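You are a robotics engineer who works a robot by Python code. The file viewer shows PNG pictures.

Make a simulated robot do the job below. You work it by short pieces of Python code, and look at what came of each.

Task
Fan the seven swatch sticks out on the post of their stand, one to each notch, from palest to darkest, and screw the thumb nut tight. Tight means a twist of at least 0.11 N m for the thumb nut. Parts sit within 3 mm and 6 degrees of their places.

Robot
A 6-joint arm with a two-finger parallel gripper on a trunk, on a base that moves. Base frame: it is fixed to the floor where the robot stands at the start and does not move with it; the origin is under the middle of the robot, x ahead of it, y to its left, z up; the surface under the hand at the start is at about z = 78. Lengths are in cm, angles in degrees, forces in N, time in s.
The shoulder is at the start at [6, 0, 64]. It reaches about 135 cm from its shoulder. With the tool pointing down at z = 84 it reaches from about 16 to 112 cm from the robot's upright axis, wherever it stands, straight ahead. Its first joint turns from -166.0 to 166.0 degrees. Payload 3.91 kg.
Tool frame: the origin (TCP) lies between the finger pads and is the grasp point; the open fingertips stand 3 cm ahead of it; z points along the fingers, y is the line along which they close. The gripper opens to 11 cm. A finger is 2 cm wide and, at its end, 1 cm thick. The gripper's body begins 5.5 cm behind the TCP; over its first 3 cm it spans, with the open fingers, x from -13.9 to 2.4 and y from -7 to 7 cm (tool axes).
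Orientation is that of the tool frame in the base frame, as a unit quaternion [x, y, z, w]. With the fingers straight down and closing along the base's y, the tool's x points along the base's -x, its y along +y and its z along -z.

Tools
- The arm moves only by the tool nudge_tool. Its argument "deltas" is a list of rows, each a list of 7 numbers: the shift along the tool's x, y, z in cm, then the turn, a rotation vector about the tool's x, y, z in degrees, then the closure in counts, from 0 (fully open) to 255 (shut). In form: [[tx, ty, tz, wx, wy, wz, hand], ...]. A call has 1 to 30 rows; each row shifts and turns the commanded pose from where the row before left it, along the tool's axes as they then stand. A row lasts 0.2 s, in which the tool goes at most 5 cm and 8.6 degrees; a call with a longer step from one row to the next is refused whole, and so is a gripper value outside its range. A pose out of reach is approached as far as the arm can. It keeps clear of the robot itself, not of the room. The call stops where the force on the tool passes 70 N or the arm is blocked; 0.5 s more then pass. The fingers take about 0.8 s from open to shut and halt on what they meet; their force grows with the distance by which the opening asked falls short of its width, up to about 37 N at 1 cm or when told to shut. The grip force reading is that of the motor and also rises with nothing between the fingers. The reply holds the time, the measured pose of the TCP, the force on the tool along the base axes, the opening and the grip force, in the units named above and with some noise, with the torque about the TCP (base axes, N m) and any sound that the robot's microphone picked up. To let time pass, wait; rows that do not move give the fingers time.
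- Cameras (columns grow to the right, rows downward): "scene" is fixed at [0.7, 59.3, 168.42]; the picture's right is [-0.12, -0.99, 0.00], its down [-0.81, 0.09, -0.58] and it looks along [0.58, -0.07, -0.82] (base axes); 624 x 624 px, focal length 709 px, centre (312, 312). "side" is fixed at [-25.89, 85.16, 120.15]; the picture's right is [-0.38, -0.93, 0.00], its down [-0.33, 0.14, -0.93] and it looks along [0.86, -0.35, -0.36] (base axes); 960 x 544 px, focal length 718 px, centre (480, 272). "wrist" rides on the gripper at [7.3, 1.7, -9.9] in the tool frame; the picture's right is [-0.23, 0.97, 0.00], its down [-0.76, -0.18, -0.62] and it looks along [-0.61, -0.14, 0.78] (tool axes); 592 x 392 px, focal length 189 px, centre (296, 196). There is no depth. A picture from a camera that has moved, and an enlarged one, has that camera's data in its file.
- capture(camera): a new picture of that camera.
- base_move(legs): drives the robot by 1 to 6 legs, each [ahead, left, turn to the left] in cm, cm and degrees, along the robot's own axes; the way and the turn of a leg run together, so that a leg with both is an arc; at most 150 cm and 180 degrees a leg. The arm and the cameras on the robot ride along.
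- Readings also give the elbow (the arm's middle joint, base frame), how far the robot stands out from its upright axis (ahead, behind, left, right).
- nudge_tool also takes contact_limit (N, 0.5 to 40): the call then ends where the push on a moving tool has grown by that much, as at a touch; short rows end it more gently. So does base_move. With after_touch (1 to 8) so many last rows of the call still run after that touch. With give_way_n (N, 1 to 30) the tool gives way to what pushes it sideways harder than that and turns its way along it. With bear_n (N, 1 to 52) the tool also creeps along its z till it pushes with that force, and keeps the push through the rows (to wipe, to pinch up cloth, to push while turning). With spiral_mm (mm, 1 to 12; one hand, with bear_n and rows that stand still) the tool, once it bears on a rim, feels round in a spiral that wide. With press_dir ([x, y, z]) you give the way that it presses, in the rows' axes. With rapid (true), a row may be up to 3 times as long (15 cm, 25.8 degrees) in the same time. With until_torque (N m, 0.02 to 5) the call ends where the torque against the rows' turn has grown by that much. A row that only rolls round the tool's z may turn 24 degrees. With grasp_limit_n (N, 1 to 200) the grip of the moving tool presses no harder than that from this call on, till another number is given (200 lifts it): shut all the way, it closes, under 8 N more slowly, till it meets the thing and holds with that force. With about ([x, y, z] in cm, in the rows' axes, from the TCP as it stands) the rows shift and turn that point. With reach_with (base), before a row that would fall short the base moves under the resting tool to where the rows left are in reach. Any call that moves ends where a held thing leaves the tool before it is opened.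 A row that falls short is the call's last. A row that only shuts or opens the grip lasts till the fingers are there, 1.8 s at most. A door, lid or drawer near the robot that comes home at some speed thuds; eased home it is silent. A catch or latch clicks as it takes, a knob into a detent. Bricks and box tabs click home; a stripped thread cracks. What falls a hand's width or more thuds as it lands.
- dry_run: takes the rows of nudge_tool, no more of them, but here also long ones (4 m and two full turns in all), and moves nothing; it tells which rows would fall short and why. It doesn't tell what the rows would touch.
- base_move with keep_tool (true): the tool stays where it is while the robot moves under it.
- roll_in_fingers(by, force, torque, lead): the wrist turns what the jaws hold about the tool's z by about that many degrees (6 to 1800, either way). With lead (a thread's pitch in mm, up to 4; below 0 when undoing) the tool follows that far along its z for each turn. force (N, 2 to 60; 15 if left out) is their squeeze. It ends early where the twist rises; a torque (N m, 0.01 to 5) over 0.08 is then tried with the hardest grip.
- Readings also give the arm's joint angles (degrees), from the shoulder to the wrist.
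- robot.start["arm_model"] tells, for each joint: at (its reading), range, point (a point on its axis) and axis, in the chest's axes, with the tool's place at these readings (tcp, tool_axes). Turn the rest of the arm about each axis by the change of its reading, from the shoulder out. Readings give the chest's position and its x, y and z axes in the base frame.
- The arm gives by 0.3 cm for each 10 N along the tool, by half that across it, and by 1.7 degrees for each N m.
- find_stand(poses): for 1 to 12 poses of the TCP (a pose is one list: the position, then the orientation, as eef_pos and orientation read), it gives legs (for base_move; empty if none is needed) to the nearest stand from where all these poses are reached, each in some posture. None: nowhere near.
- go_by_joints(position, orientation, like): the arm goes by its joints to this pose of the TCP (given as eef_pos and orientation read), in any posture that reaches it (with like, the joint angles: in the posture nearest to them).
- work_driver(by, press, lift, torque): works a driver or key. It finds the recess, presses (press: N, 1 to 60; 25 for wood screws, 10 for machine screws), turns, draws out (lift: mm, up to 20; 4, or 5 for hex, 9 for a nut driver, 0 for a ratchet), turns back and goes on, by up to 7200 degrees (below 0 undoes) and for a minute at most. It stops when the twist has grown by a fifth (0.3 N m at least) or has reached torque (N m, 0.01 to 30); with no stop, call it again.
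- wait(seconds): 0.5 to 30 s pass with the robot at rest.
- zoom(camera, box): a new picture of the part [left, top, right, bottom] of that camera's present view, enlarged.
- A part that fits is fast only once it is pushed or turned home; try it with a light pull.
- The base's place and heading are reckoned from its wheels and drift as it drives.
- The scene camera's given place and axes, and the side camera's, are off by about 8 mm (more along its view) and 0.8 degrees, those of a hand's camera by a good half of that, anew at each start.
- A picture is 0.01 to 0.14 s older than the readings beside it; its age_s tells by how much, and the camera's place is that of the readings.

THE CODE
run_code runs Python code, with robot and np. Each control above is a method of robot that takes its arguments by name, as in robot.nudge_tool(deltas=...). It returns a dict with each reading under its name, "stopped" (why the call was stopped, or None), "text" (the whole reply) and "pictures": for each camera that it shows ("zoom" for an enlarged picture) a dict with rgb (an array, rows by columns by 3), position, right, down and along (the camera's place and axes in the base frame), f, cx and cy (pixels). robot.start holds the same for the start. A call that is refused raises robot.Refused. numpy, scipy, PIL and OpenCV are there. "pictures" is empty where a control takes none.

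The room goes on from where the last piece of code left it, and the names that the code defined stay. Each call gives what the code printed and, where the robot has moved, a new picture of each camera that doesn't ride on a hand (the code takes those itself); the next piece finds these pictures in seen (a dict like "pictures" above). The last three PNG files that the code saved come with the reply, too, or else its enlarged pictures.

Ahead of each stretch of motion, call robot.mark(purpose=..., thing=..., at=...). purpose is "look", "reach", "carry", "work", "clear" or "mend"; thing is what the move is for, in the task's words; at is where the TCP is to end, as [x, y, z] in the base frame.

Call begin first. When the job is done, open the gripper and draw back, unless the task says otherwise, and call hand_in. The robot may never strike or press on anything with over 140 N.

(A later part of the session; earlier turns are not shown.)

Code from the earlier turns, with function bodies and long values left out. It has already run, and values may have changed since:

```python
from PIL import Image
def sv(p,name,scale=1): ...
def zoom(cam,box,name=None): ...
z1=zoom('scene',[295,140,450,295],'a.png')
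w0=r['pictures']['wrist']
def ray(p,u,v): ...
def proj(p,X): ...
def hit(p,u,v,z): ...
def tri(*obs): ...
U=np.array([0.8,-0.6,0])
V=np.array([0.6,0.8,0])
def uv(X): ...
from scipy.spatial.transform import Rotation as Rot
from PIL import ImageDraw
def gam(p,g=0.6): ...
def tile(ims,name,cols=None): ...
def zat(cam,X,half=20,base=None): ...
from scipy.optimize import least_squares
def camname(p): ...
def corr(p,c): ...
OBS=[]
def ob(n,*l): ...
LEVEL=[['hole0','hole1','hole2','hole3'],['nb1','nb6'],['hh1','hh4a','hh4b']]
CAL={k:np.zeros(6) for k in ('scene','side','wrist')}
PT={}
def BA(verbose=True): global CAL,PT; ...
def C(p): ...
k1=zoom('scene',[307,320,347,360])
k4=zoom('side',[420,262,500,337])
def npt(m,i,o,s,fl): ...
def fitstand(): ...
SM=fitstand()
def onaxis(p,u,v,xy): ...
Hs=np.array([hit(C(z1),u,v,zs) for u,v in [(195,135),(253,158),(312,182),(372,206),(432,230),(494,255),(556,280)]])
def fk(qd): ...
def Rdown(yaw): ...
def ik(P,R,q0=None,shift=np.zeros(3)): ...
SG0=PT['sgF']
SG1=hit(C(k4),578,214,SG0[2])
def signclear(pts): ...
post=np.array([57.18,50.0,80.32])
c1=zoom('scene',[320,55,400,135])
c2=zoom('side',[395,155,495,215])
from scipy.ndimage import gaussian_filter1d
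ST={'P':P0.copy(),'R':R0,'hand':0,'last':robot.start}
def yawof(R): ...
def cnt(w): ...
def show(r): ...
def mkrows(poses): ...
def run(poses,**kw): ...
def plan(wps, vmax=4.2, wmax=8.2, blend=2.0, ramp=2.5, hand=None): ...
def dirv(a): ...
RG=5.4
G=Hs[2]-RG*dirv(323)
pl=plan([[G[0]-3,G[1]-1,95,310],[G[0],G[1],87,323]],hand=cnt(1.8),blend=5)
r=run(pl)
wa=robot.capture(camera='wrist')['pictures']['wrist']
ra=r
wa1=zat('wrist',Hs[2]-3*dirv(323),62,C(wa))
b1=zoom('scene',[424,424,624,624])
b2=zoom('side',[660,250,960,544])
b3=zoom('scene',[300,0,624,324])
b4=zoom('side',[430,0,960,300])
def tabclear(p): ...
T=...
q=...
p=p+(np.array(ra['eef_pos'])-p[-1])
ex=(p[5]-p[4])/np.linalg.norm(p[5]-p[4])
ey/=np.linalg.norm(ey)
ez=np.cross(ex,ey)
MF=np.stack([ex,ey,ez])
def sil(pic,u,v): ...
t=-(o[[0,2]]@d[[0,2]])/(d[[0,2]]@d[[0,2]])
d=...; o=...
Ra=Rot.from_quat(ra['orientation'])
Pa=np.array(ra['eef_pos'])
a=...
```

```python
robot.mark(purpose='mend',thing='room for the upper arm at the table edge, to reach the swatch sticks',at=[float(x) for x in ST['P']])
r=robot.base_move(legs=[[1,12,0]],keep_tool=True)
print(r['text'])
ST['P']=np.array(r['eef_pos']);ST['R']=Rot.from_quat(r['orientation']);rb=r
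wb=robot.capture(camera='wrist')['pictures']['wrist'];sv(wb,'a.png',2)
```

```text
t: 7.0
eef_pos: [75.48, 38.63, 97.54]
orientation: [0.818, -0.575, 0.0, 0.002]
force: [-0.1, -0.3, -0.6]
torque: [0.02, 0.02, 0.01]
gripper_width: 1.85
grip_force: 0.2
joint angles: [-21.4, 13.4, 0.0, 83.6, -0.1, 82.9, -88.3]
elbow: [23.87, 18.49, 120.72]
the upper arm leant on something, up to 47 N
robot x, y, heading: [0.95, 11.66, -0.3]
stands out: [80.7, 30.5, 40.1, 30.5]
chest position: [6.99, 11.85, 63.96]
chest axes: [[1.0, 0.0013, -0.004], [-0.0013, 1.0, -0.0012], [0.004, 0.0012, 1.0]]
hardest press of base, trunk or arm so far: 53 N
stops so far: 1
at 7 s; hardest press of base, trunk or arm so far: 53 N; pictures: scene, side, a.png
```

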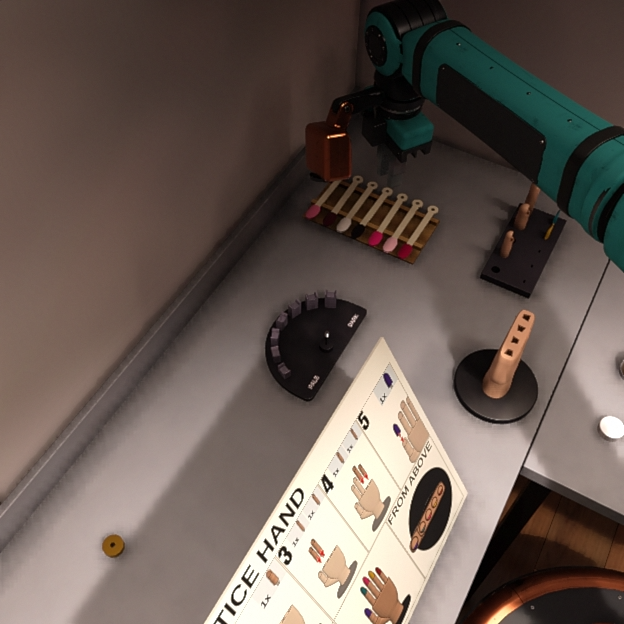

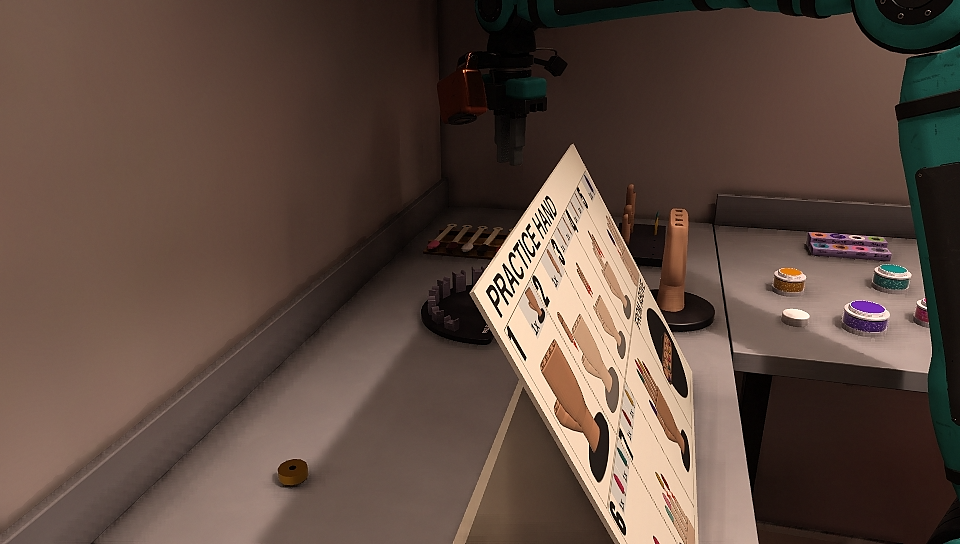

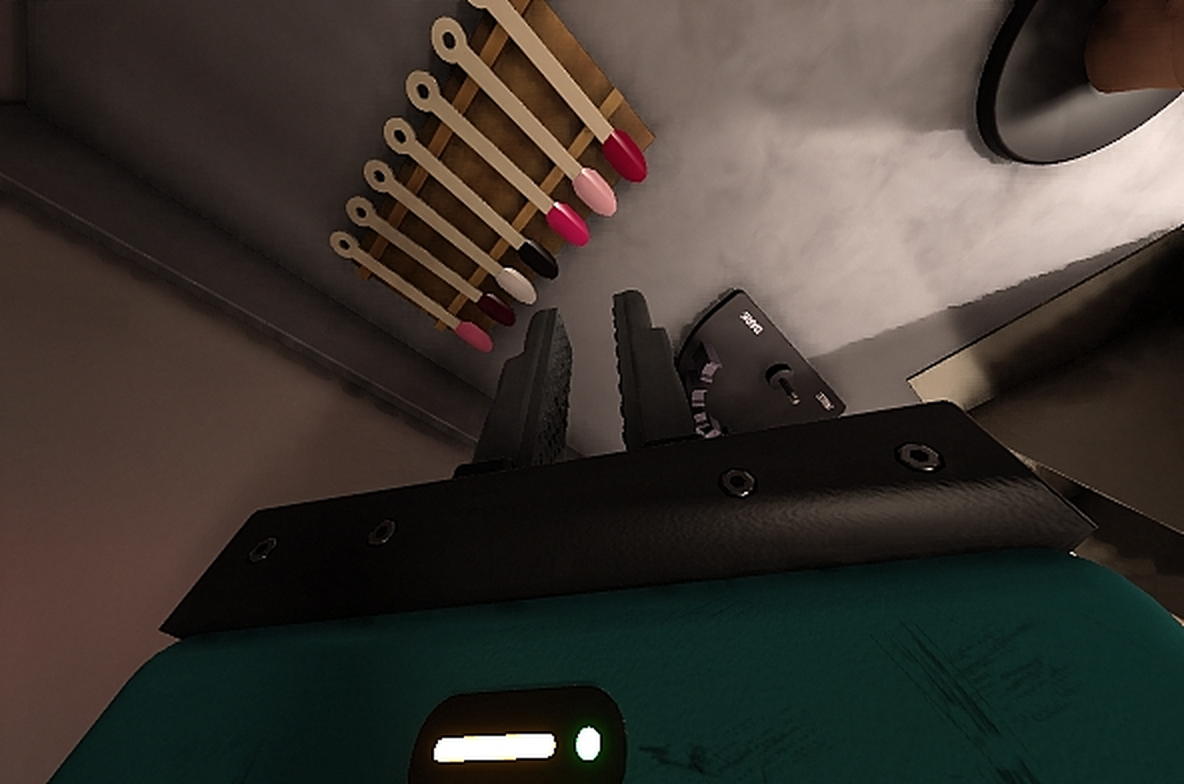

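```python
from scipy.ndimage import map_coordinates
SH=np.array([1.0,11.9,0])
def samp(q,X):
    px=proj(q,X);a=q['rgb'].astype(float)
    return np.stack([map_coordinates(a[...,k],[px[...,1],px[...,0]],order=1,mode='constant',cval=np.nan) for k in range(3)],-1)
def firstedge(prof,rs,thr=9):
    if np.isnan(prof).any(): return None
    prof=gaussian_filter1d(prof,1.5,axis=0,mode='nearest')
    d=np.linalg.norm(prof-np.median(prof[:12],0),axis=1);g=np.linalg.norm(np.gradient(prof,axis=0),axis=1)
    k=np.nonzero(d>max(thr,0.13*np.linalg.norm(prof[:12].mean(0))))[0]
    if not len(k):return None
    k=k[0];lo,hi=max(k-3,1),min(k+7,len(g)-1)
    if hi<=lo:return None
    return rs[lo+np.argmax(g[lo:hi])]
def fiteye(p,X,yaw,ri=0.335,ro=0.89,outer=True,it=3):
    q=C(p);X=np.array(X,float);rm=(ri+ro)/2
    # coarse search
    g=np.arange(-.5,.501,.04);an=np.arange(0,360,15);ring=np.array([dirv(a) for a in an])
    cand=X+np.stack(np.meshgrid(g,g,[0]),-1).reshape(-1,3)
    A=samp(q,cand[:,None]+np.concatenate([ring*(ri+.1),ring*(ro-.1)])[None]);sc=np.nanstd(A,1).sum(-1);X=cand[np.nanargmin(sc)]
    for _ in range(it):
        E=[]
        for a in np.arange(0,360,5):
            for o,rs in ((0,np.arange(rm,0.1,-.004)),(1,np.arange(rm,ro+.25,.004))):
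                if o and (not outer or abs((a-yaw)%360-180)<42):continue
                r_=firstedge(samp(q,X+rs[:,None]*dirv(a)),rs)
                if r_ is not None:E.append([*(X+r_*dirv(a))[:2],o])
        E=np.array(E)
        s=least_squares(lambda m:np.hypot(E[:,0]-m[0],E[:,1]-m[1])-np.where(E[:,2],m[3],m[2]),[X[0],X[1],ri,ro],loss='cauchy',f_scale=.008)
        X[:2]=s.x[:2]
    return X,proj(q,X),np.round([s.x[2],s.x[3],np.mean(np.abs(s.fun)<.015)],3)
def draw(p,curves,g=0.7,sc=1):
    q=C(p);im=Image.fromarray(gam(p,g))
    if sc!=1: im=im.resize((im.width*sc,im.height*sc),Image.LANCZOS)
    d=ImageDraw.Draw(im)
    for X,col in curves:
        for u,v in (proj(q,np.atleast_2d(X))+.5)*sc-.5: d.ellipse([u-.8,v-.8,u+.8,v+.8],fill=col)
    return im
def circ(X,r,n=24): return np.array([X+r*dirv(a) for a in np.linspace(0,360,n,endpoint=False)])
ims=[];NEW=[]
for i in range(6):
    p=zat('wrist',Hs[i],33,C(wb));X,px,inf=fiteye(p,Hs[i],323);print(i,X,X-Hs[i],inf.tolist());NEW.append(('hole%d'%i,p,*px))
    ims.append(draw(p,[(circ(X,inf[0]),'lime'),(circ(X,inf[1]),'lime')]))
tile(ims,'a.png',3)
for i in range(7):
    X,px,inf=fiteye(z1,Hs[i],323);print(i,px,inf.tolist())
    if i>3:NEW.append(('hole%d'%i,z1,*px))
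wb1=zat('wrist',post+[2,1.5,1],42,C(wb));sv({'rgb':gam(wb1,.6)},'b.png',2)
wb2=zoom('wrist',[240,130,340,196]);sv({'rgb':gam(wb2,.5)},'c.png',2)
```

```text
0 [92.3  42.02 80.15] [ 0.06 -0.33  0.  ] [0.336, 0.884, 1.0]
1 [90.59 39.74 80.15] [ 0.06 -0.31  0.  ] [0.335, 0.884, 0.992]
2 [88.89 37.46 80.15] [ 0.1  -0.29  0.  ] [0.336, 0.884, 0.992]
3 [87.18 35.19 80.15] [ 0.13 -0.26  0.  ] [0.336, 0.885, 1.0]
4 [85.47 32.91 80.15] [ 0.13 -0.25  0.  ] [0.336, 0.884, 0.977]
5 [83.77 30.63 80.15] [ 0.18 -0.21  0.  ] [0.335, 0.883, 0.969]
0 [194.84 134.79] [0.331, 0.896, 0.922]
1 [252.9  158.16] [0.332, 0.899, 0.977]
2 [311.77 181.87] [0.333, 0.897, 0.922]
3 [371.36 205.87] [0.331, 0.897, 0.977]
4 [431.81 230.16] [0.33, 0.894, 0.953]
5 [493.03 254.81] [0.33, 0.897, 0.953]
6 [555.14 279.76] [0.33, 0.898, 0.953]
at 7 s; hardest press of base, trunk or arm so far: 53 N; pictures: a.png, b.png, c.png
```

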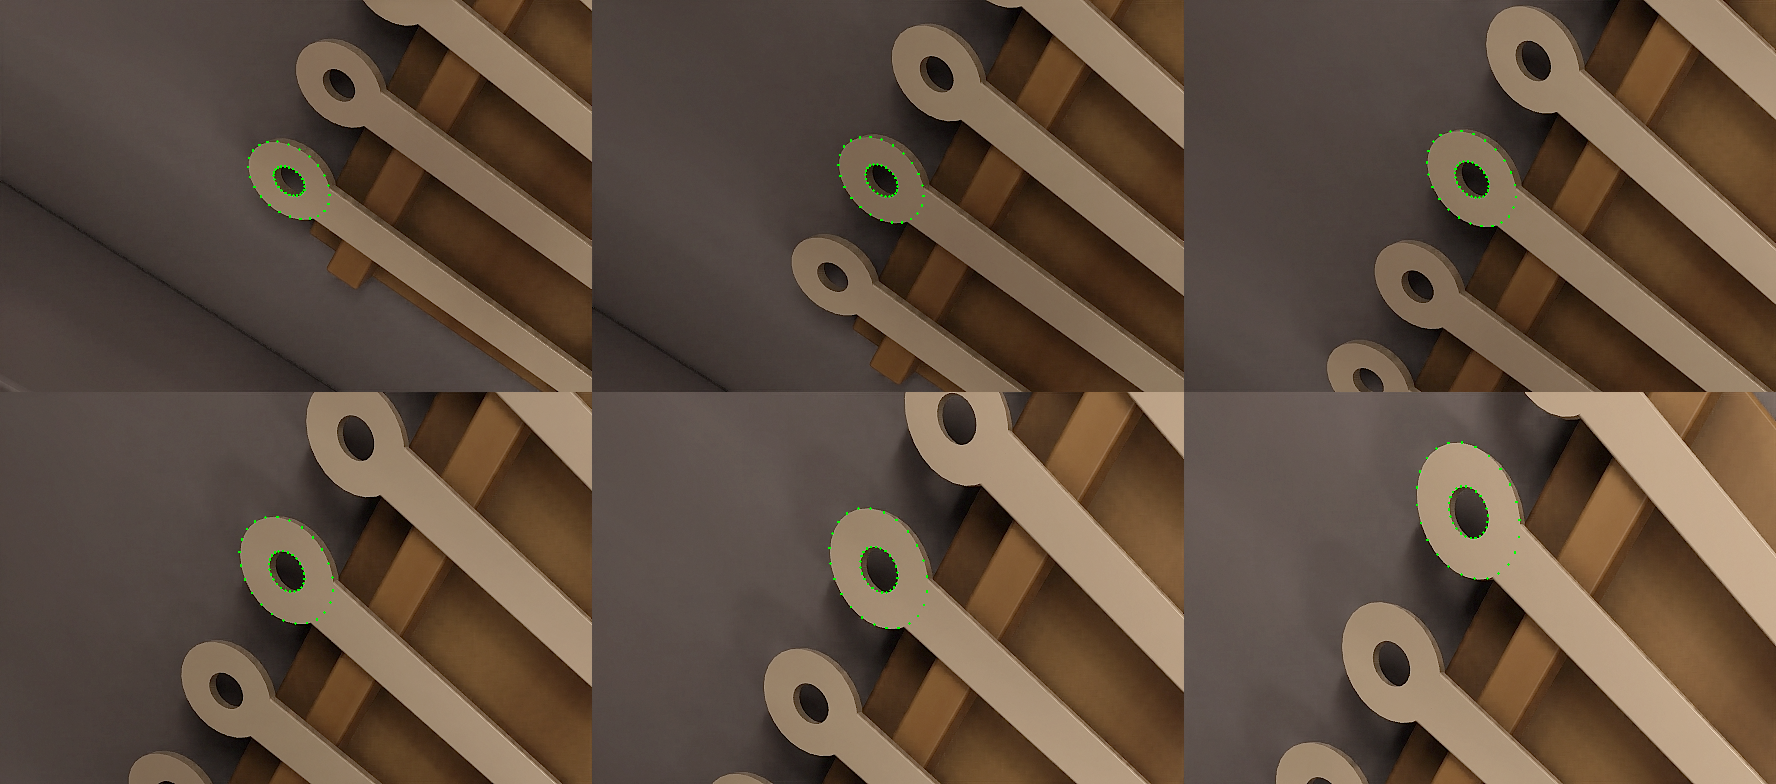

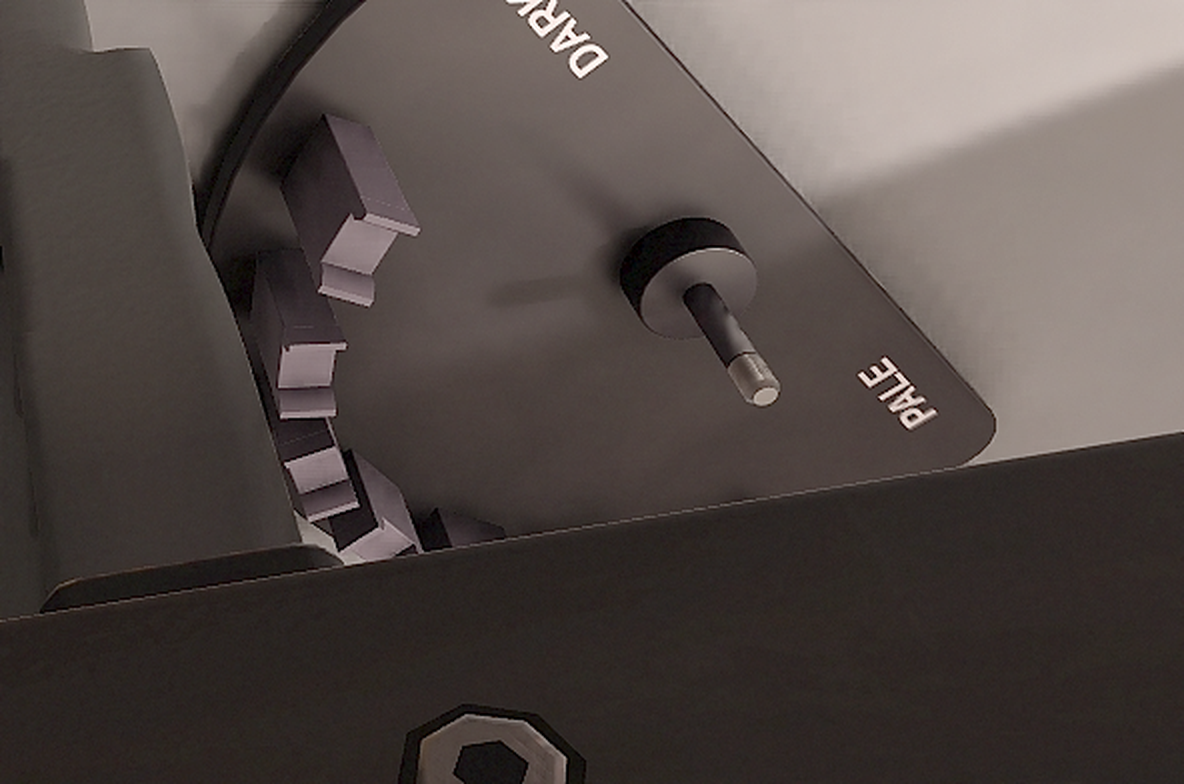

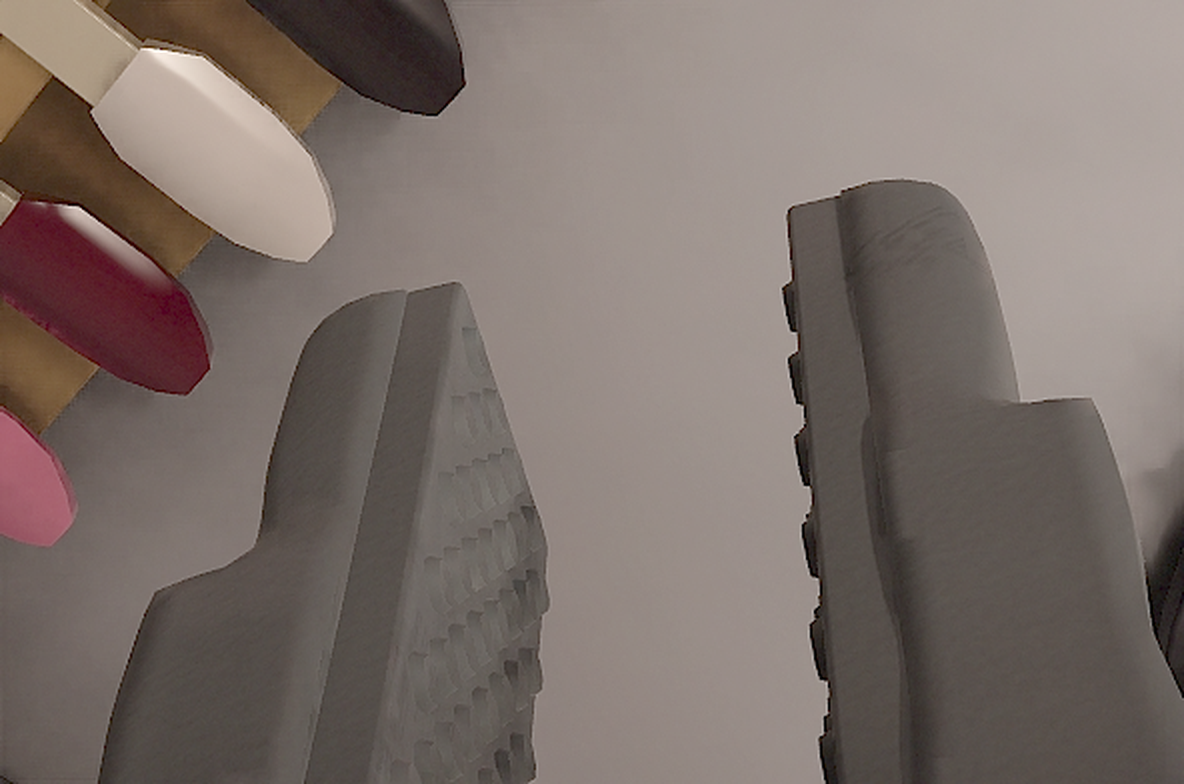

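```python
print([ (np.round(o[1]['position'],3).tolist(),np.round(o[1]['along'],4).tolist()) for o in NEW[:4]])
OBS+=NEW
ob('post',(k1,313,186),(wb1,764/2-.25,396/2-.25))
ob('hub',(k1,307,365),(wb1,699/2-.25,293/2-.25))
LEVEL[0]=['hole%d'%i for i in range(7)]
def check(pl,sh=None):
    q=ST['last']['joint angles'];m=[]
    for P,R,h in pl:
        q,p=ik(P,R,q,SH if sh is None else sh)
        org=np.array([P+R.apply([x,y,z]) for x in (-15,-7) for y in (-1.5,7.5) for z in (-5.5,-14)]+[P+R.apply([9.5,y,z]) for y in (0,3.5) for z in (-9,-13)])
        E=np.linspace(SG0,SG1,60)
        m.append([*tabclear(p),*signclear(p),96.6-(org@V).max(),96.6-p[5]@V,np.linalg.norm(org[:,None]-E[None],axis=2).min()])
    m=np.array(m).min(0);print('rows',len(pl),'clear: upper-tabR,upper-tabL,forearm-sign,tool-sign,hand-wall,wrist-wall,hand-sign',m)
    assert m[0]>6.8 and m[1]>7 and m[2]>5.6 and m[4]>1 and m[5]>6.3,m
    return m
ST['last']=rb
RG0=3.8
G=np.array([88.89,37.46,80.15])-RG0*dirv(323)
pl=plan([[G[0]-1,G[1],90,320],[G[0],G[1],85.5,323]],blend=4,vmax=3.5)
check(pl)
robot.mark(purpose='reach',thing='palest (white) swatch stick',at=[float(G[0]),float(G[1]),82.7])
rc=run(pl)
wc=robot.capture(camera='wrist')['pictures']['wrist'];sv(wc,'a.png',2)
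NEW=[];ims=[]
for i in range(6):
    p=zat('wrist',Hs[i],36,C(wc));X,px,inf=fiteye(p,Hs[i]+[.1,-.3,0],323);print(i,X,X-Hs[i],inf.tolist());NEW.append(('hole%d'%i,p,*px))
    ims.append(draw(p,[(circ(X,inf[0]),'lime'),(circ(X,inf[1]),'lime')]))
tile(ims,'b.png',3)
F=np.array(rc['eef_pos'])-[0,0,3]
e1=zat('scene',F,35);e2=zat('side',F,25);tile([gam(e1,.5),gam(e2,.5)],'c.png')
```

```text
[([76.31, 31.17, 107.56], [-0.0712, 0.6169, -0.7839]), ([76.31, 31.17, 107.56], [-0.0712, 0.6169, -0.7839]), ([76.31, 31.17, 107.56], [-0.0712, 0.6169, -0.7839]), ([76.31, 31.17, 107.56], [-0.0712, 0.6169, -0.7839])]
rows 8 clear: upper-tabR,upper-tabL,forearm-sign,tool-sign,hand-wall,wrist-wall,hand-sign [ 9.   19.6  23.9  35.1  10.89 13.29 22.14]
t 10.2 pos [85.54, 39.64, 85.59] yaw 322.91 tilt [0. 0.] F [0.1, 1.1, 0.0] T [0.04, 0.01, 0.0] w 1.85 0.0 stop None | cmd [85.86 39.75 85.5 ] 323.00
0 [92.4  41.85 80.15] [ 0.16 -0.5   0.  ] [0.331, 0.871, 1.0]
1 [90.73 39.6  80.15] [ 0.19 -0.45  0.  ] [0.331, 0.872, 0.977]
2 [89.05 37.35 80.15] [ 0.27 -0.4   0.  ] [0.331, 0.872, 0.953]
3 [87.37 35.1  80.15] [ 0.32 -0.34  0.  ] [0.332, 0.873, 0.984]
4 [85.69 32.85 80.15] [ 0.35 -0.31  0.  ] [0.332, 0.873, 1.0]
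5 [84.01 30.6  80.15] [ 0.42 -0.25  0.  ] [0.332, 0.873, 1.0]
at 10 s; hardest press of base, trunk or arm so far: 53 N; pictures: scene, side, a.png, b.png, c.png
```

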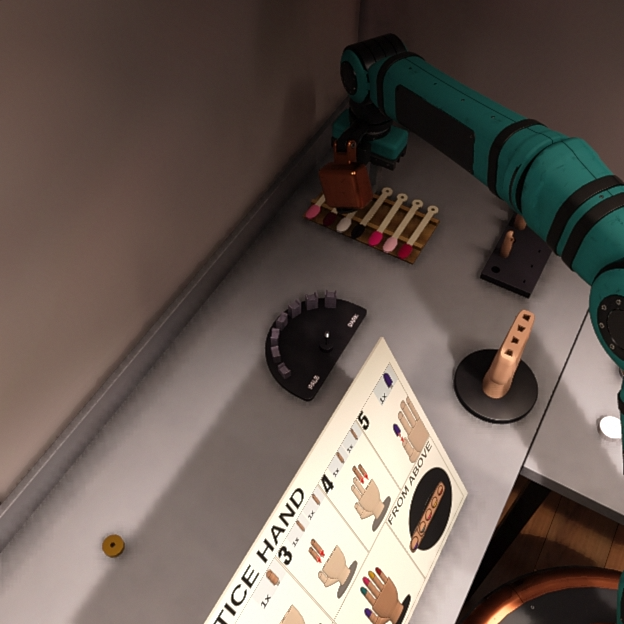

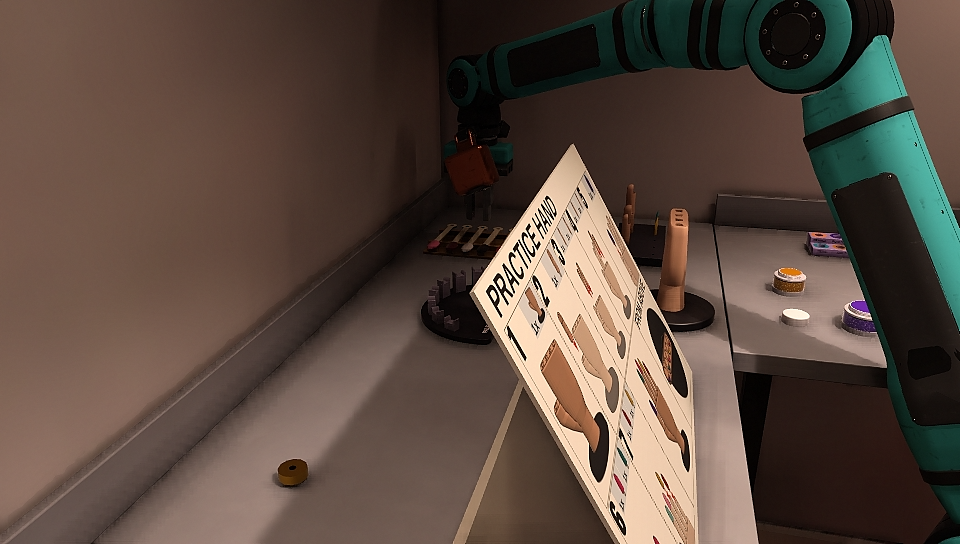

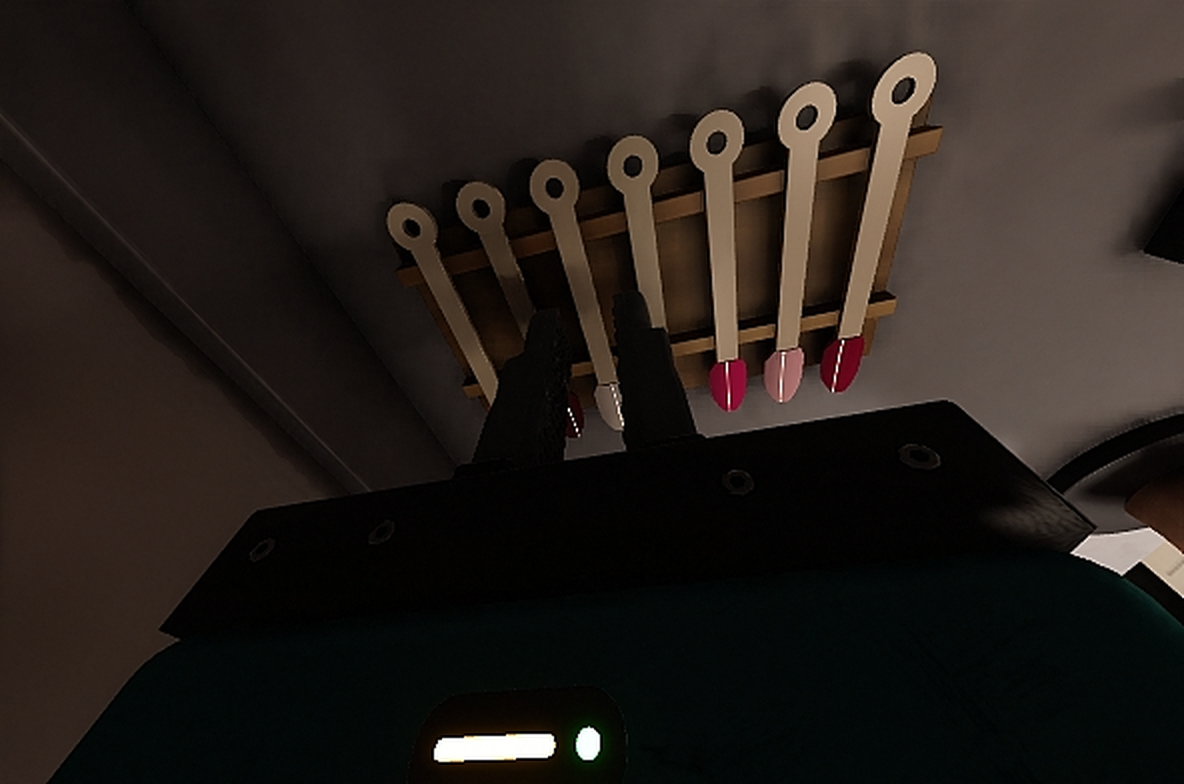

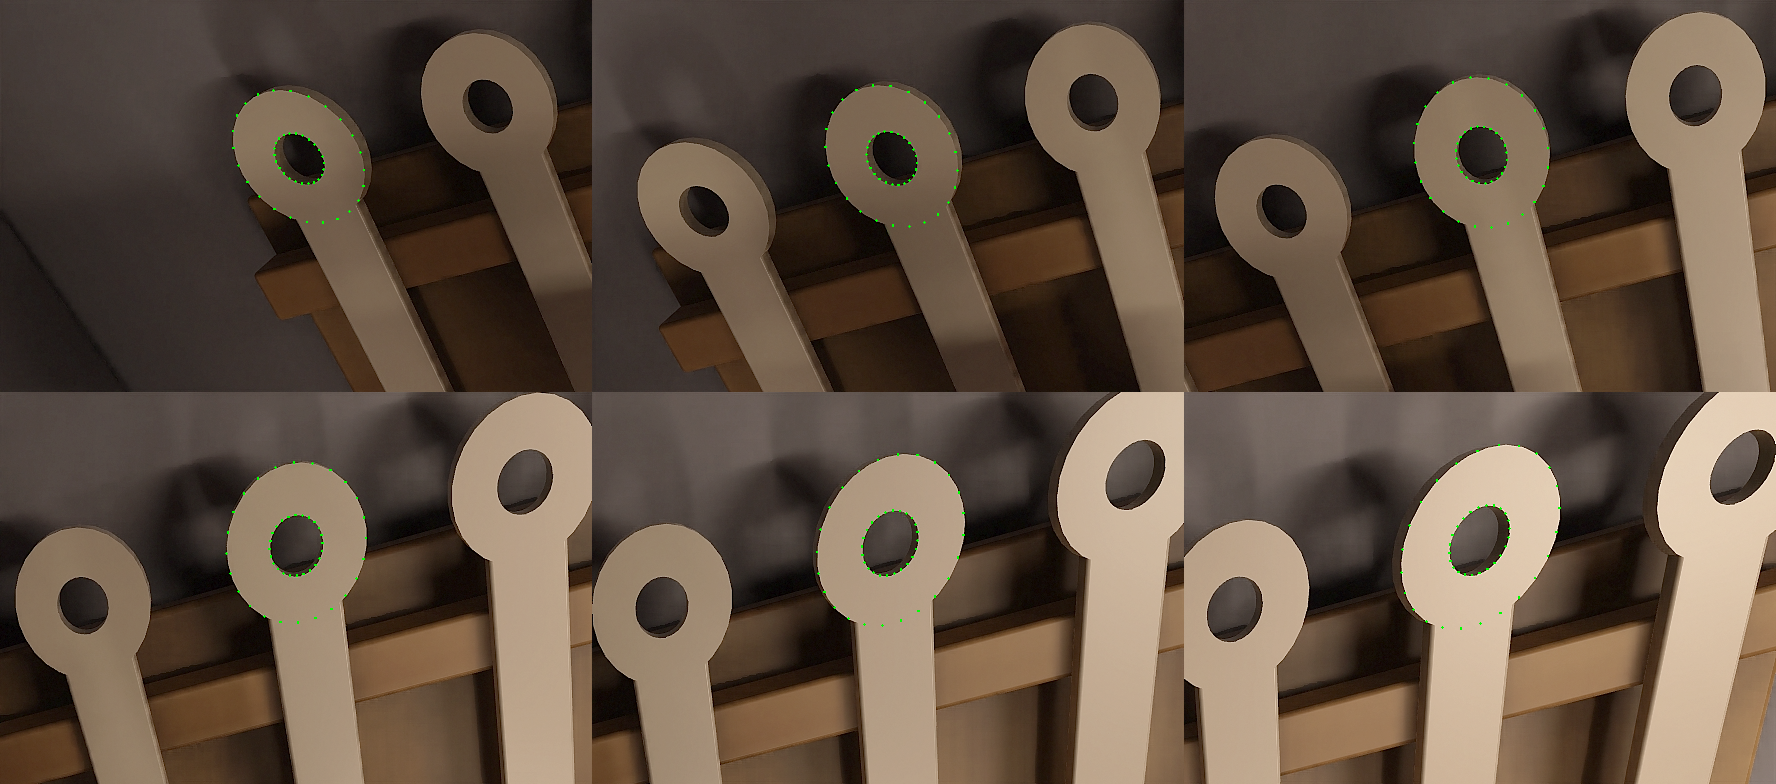

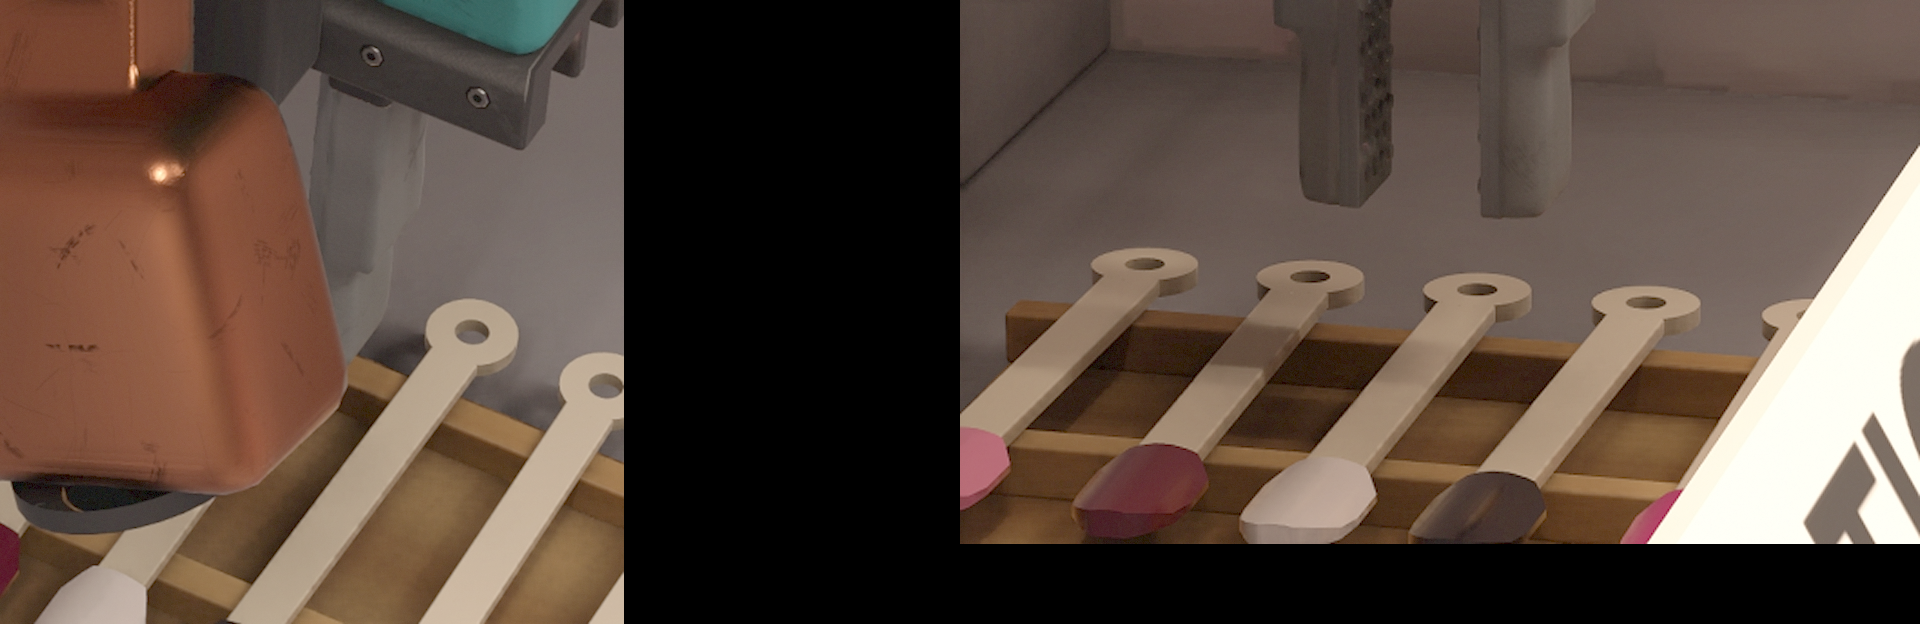

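```python
OBS+=NEW
r=robot.capture(camera='wrist');print(r['text'])
p=zat('wrist',Hs[6],36,C(wc));X,px,inf=fiteye(p,Hs[6]+[.4,-.2,0],323);ob('hole6',(p,*px))
# replace hand-picked scene holes by fitted ones
OBS=[o for o in OBS if not (o[0].startswith('hole') and o[1] is z1)]
for i in range(7): ob('hole%d'%i,(z1,*fiteye(z1,Hs[i],323)[1]))
for i,(u,v) in enumerate([(185,263.5),(349.5,276.5),(517,289.5),(686,302.5)]): ob('hole%d'%i,(e2,u,v))
ob('c--',(e2,401,207));ob('c+-',(e2,431,174));ob('c-+',(e2,521,217))
ob('b+-',(wb2,230.2,140.2));ob('b++',(wb2,393.8,103.3))
STOPS=[(robot.start,w0),(rb,wb),(rc,wc)]
FING={'f++':(0,1,1),'f-+':(0,-1,1),'f+-':(0,1,-1),'f--':(0,-1,-1),'b+-':(1,1,-1),'b++':(1,1,1),'c--':(2,-1,-1),'c+-':(2,1,-1),'c-+':(2,-1,1)}
def camM(p):
    M=np.stack([p['right'],p['down'],p['along']],1);u_,_,vt=np.linalg.svd(M);return u_@vt
HE=[]
for r_,w in STOPS:
    R=Rot.from_quat(r_['orientation']);HE.append((R.inv().apply(w['position']-r_['eef_pos']),R.as_matrix().T@camM(w)));print(np.round(HE[-1][0],3).tolist(),np.round(HE[-1][1][:,2],4).tolist())
```

```text
taken
[7.27, 1.61, -9.9] [-0.6054, -0.1423, 0.7831]
[7.323, 1.778, -9.997] [-0.6063, -0.1445, 0.782]
[7.29, 1.684, -10.04] [-0.6069, -0.142, 0.782]
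at 10 s; hardest press of base, trunk or arm so far: 53 N; pictures: 066_zoom.png
```

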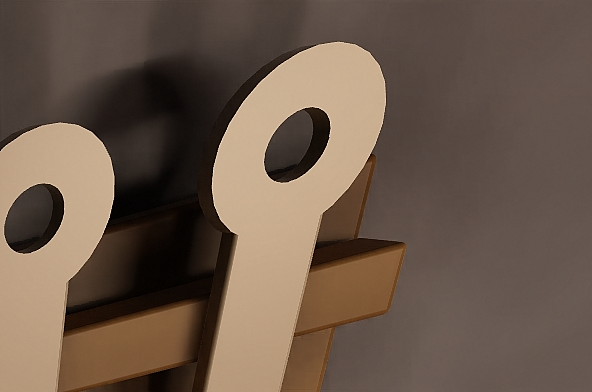

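```python
HT=np.array([7.3,1.7,-9.94]);HR=Rot.from_matrix([h[1] for h in HE]).mean().as_matrix()
def toolpose(w):
    R=camM(w)@HR.T;return np.array(w['position'])-R@HT,Rot.from_matrix(R)
def stopof(p):
    return int(np.argmin([np.linalg.norm(np.array(p['position'])-w['position']) for _,w in STOPS]))
VERT=[['post','hub']]
def BA(verbose=('hole','post','hub','nut','nb','cb')):
    global CAL,PT,SC,FP
    names=[n for n in dict.fromkeys(o[0] for o in OBS) if n not in FING]
    X0=[]
    for n in names:
        if n in PT: X0.append(PT[n])
        else:
            l=[(C(o[1]),o[2],o[3]) for o in OBS if o[0]==n];X0.append(tri(*l)[0] if len(l)>1 else hit(*l[0],81))
    ns=len(STOPS);TP=[toolpose(w) for _,w in STOPS];k0=21+6*ns
    x0=np.concatenate([CAL['scene'],CAL['side'],CAL['wrist'],[1,0.02,3],np.zeros(6*ns),np.ravel(X0)])
    pics={id(o[1]):({k:v for k,v in o[1].items() if k!='rgb'},camname(o[1]),stopof(o[1]),camM(o[1])) for o in OBS}
    def f(x,det=False):
        Cc={'scene':x[:6],'side':x[6:12],'wrist':x[12:18]};fp=x[18:21];sc=x[21:k0].reshape(-1,6);X=dict(zip(names,x[k0:].reshape(-1,3)))
        RC={k:Rot.from_rotvec(np.radians(c[3:])).as_matrix() for k,c in Cc.items()};RS=Rot.from_rotvec(np.radians(sc[:,3:])).as_matrix()
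        Q={}
        for k,(p,c,s,M) in pics.items():
            o=p['position']+M@Cc[c][:3];M2=M@RC[c]
            if c=='wrist': o=TP[s][0]+sc[s,:3]+RS[s]@(o-TP[s][0]);M2=RS[s]@M2
            Q[k]=(o,M2)
        for n,(s,a,b) in FING.items(): X[n]=TP[s][0]+sc[s,:3]+RS[s]@TP[s][1].apply([a*fp[0],b*(STOPS[s][0]['gripper_width']/2+fp[1]),fp[2]])
        r=[];d=[]
        for n,p,u,v in OBS:
            o,M=Q[id(p)];c=(X[n]-o)@M;s=np.hypot(1.0,0.012*p['f']/c[2])
            e=np.array([p['cx'],p['cy']])+p['f']*c[:2]/c[2]-[u+.5,v+.5];r.append(e/s);d.append((n,pics[id(p)][1],e*c[2]/p['f']))
        for L in LEVEL:
            z=np.array([X[n][2] for n in L if n in X]);r.append((z-z.mean())/0.015)
        for a,b in VERT: r.append((X[a]-X[b])[:2]/0.01)
        for k,s in (('scene',1),('side',1),('wrist',0.6)): r.append(Cc[k]/(s*np.array([.6,.6,1.2,.6,.6,.6])))
        r.append((fp-[1,.02,3])/[.04,.04,.01]);r.append(sc[0]/[.3,.3,.08,.1,.1,.3]);r.append((sc[1:]/[.04,.04,.04,.08,.08,.08]).ravel())
        return d if det else np.concatenate(r)
    s=least_squares(f,x0,loss='soft_l1',f_scale=2,max_nfev=40)
    x=s.x;CAL={'scene':x[:6],'side':x[6:12],'wrist':x[12:18]};PT=dict(zip(names,x[k0:].reshape(-1,3)));SC=x[21:k0].reshape(-1,6);FP=x[18:21]
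    sd=np.sqrt(np.diag(np.linalg.pinv(s.jac.T@s.jac)))
    print('cost',s.cost,len(s.fun)-len(x));print(CAL,sd[12:18]);print(FP);print(SC)
    for i,n in enumerate(names):
        if n.startswith(verbose): print(n,PT[n],sd[k0+3*i:k0+3+3*i])
    for n,c,e in f(x,True):
        if np.linalg.norm(e)>0.05: print('res',n,c,e)
BA()
print([(toolpose(w)[0],r_['eef_pos']) for r_,w in STOPS])
w=robot.capture(camera='wrist')['pictures']['wrist'];print(toolpose(w)[0])
```

```text
cost 23.23063276021808 112
{'scene': array([-0.26, -0.26,  0.53, -0.04,  0.47,  0.2 ]), 'side': array([-0.01,  0.04,  0.32, -0.48,  0.01,  0.26]), 'wrist': array([ 0.15,  0.3 ,  0.91,  0.13, -0.55,  0.26])} [0.03 0.03 0.03 0.12 0.1  0.06]
[0.96 0.07 3.  ]
[[ 0.06 -0.01 -0.01 -0.04  0.03 -0.05]
 [-0.03 -0.01 -0.01 -0.01  0.04  0.03]
 [ 0.03  0.01  0.01  0.02 -0.02 -0.02]]
hole0 [92.59 42.09 79.78] [0.04 0.04 0.05]
hole1 [90.85 39.79 79.78] [0.04 0.04 0.05]
hole2 [89.12 37.48 79.78] [0.04 0.04 0.05]
hole3 [87.38 35.17 79.78] [0.04 0.04 0.05]
nut [31.43 80.3  79.35] [0.14 0.13 0.12]
nb1 [52.6  56.58 79.08] [0.1  0.08 0.08]
nb6 [64.33 51.95 79.09] [0.09 0.06 0.07]
cb [110.56  36.1   78.04] [0.14 0.08 0.08]
hole4 [85.65 32.86 79.78] [0.04 0.04 0.05]
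hole5 [83.92 30.56 79.78] [0.04 0.04 0.05]
post [57.35 49.94 83.05] [0.07 0.07 0.06]
hub [57.34 49.94 80.01] [0.07 0.07 0.07]
hole6 [82.19 28.25 79.78] [0.04 0.05 0.05]
res f+- side [-0.06 -0.01]
res cb scene [-0.06 -0.02]
res cb side [0.05 0.01]
[(array([ 43.78,  32.52, 110.44]), [43.76, 32.6, 110.49]), (array([75.43, 38.59, 97.6 ]), [75.48, 38.63, 97.54]), (array([85.53, 39.65, 85.69]), [85.54, 39.64, 85.59])]
[85.53 39.65 85.69]
at 10 s; hardest press of base, trunk or arm so far: 53 N; pictures: none, as the robot has not moved
```

```python
def ray(p,u,v):
    d=np.array(p['along'])+np.array(p['right'])*(u+.5-p['cx'])/p['f']+np.array(p['down'])*(v+.5-p['cy'])/p['f']
    return np.array(p['position'],float),d/np.linalg.norm(d)
def proj(p,X):
    d=np.array(X,float)-p['position'];z=d@p['along']
    return np.stack([p['cx']-.5+p['f']*(d@p['right'])/z,p['cy']-.5+p['f']*(d@p['down'])/z],-1)
SM=fitstand()
Hs=np.array([PT['hole%d'%i] for i in range(7)]);YR=323.08
SG0=PT['sgF'];SG1=hit(C(k4),578,214,SG0[2]);print(SG0,SG1)
def now():
    w=robot.capture(camera='wrist')['pictures']['wrist'];P,R=toolpose(w);ST['w']=w
    print('  true',P,'yaw %.2f'%yawof(R),'tilt',np.degrees(R.apply([0,0,1])[:2]),'err',P-ST['P']);return P,R
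P,R=now();ST['P']=P;ST['R']=R
G=Hs[2]-RG0*dirv(YR)
pl=plan([[G[0],G[1],84,YR],[G[0],G[1],82.33,YR]],blend=1,vmax=1.0)
check(pl);r=run(pl,contact_limit=6);P,R=now()
def gripview(name='a.png'):
    P,R=toolpose(ST['w'])
    a=zoom('wrist',[215,75,365,195]);b=zat('side',P-[0,0,3],22)
    tile([Image.fromarray(gam(a,.6)).resize((822,544),Image.LANCZOS),gam(b,.5)],name);return a,b
a,b=gripview()
```

```text
[57.364, 49.975, 79.086, 119.983, -22.115, 7.171, 8.127, 0.823, 0.905, 0.311] 5.355717830442643 1.3086072023699464
[ 41.85  46.49 104.48] [  8.28  71.56 104.48]
  true [85.53 39.65 85.69] yaw 322.98 tilt [-0.04  0.01] err [-0.33 -0.09  0.19]
rows 6 clear: upper-tabR,upper-tabL,forearm-sign,tool-sign,hand-wall,wrist-wall,hand-sign [ 8.8  19.2  23.5  44.3  11.63 13.14 27.96]
t 12.5 pos [86.07, 39.8, 82.51] yaw 322.91 tilt [0. 0.] F [-1.0, 0.2, -0.4] T [-0.01, -0.02, 0.0] w 1.85 0.1 stop None | cmd [86.08 39.76 82.33] 323.08
  true [86.01 39.78 82.38] yaw 322.95 tilt [-0.1   0.08] err [-0.07  0.02  0.05]
at 12 s; hardest press of base, trunk or arm so far: 53 N; pictures: scene, side, a.png
```

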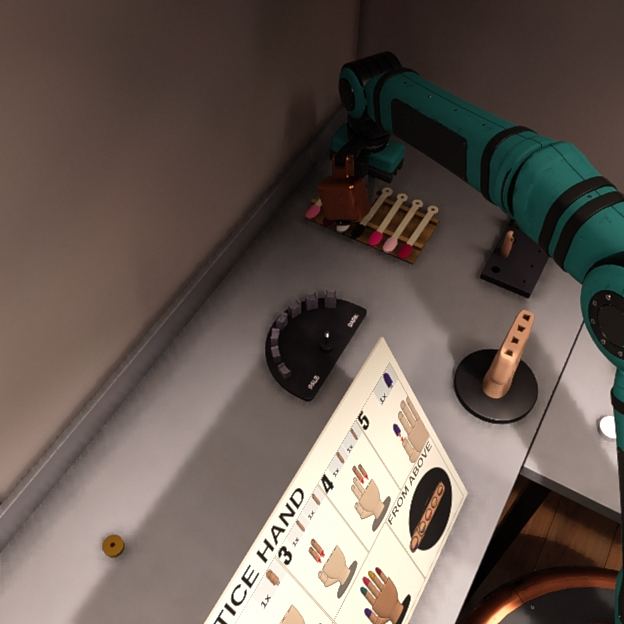

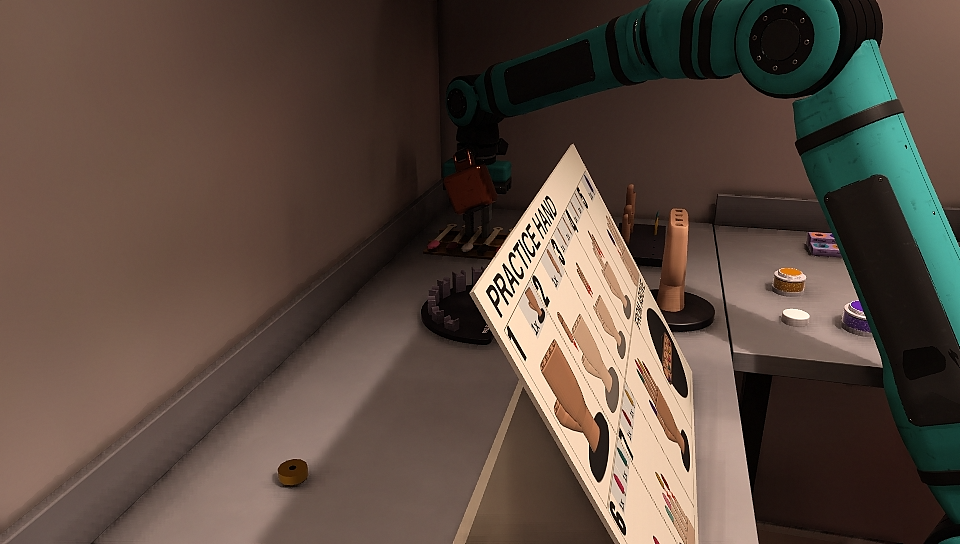

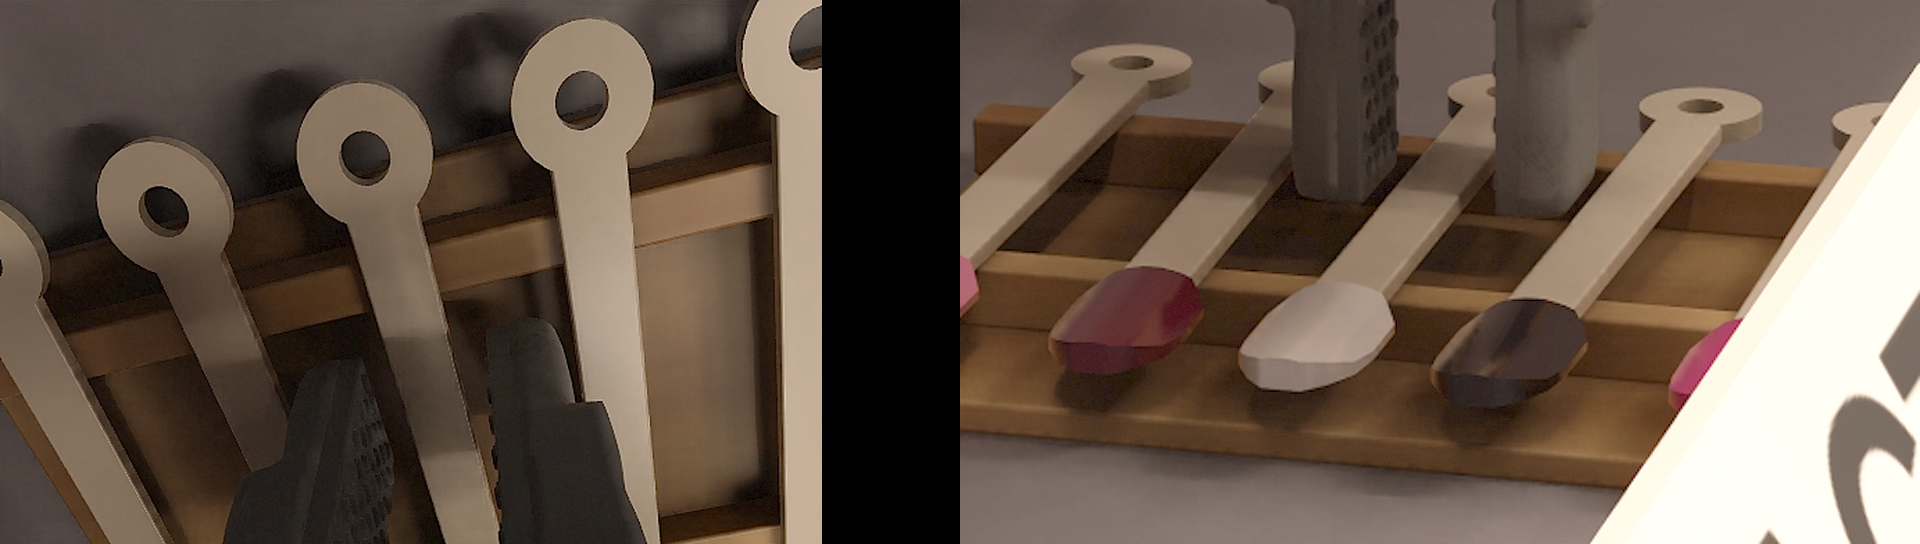

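```python
print('before',fiteye(a,Hs[2],YR))
def grip(h,n=1,**kw): return run([(ST['P'],ST['R'],h)]*n,**kw)
r=grip(255,grasp_limit_n=20);P,R=now()
a,b=gripview()
X,px,inf=fiteye(a,Hs[2],YR);print(X,inf.tolist(),R.inv().apply(X-P))
```

```text
before (array([89.09, 37.51, 79.78]), array([262.21, 114.  ]), array([0.34, 0.89, 0.94]))
t 13.6 pos [86.09, 39.82, 82.52] yaw 322.91 tilt [-0.11  0.04] F [0.3, -0.4, 1.3] T [0.03, 0.01, -0.01] w 0.88 21.2 stop None | cmd [86.08 39.76 82.33] 323.08
  true [86.03 39.81 82.39] yaw 322.94 tilt [-0.22  0.01] err [-0.05  0.05  0.06]
[89.07 37.48 79.78] [0.339, 0.89, 0.913] [3.84 0.03 2.6 ]
at 14 s; hardest press of base, trunk or arm so far: 53 N; pictures: scene, side, a.png
```

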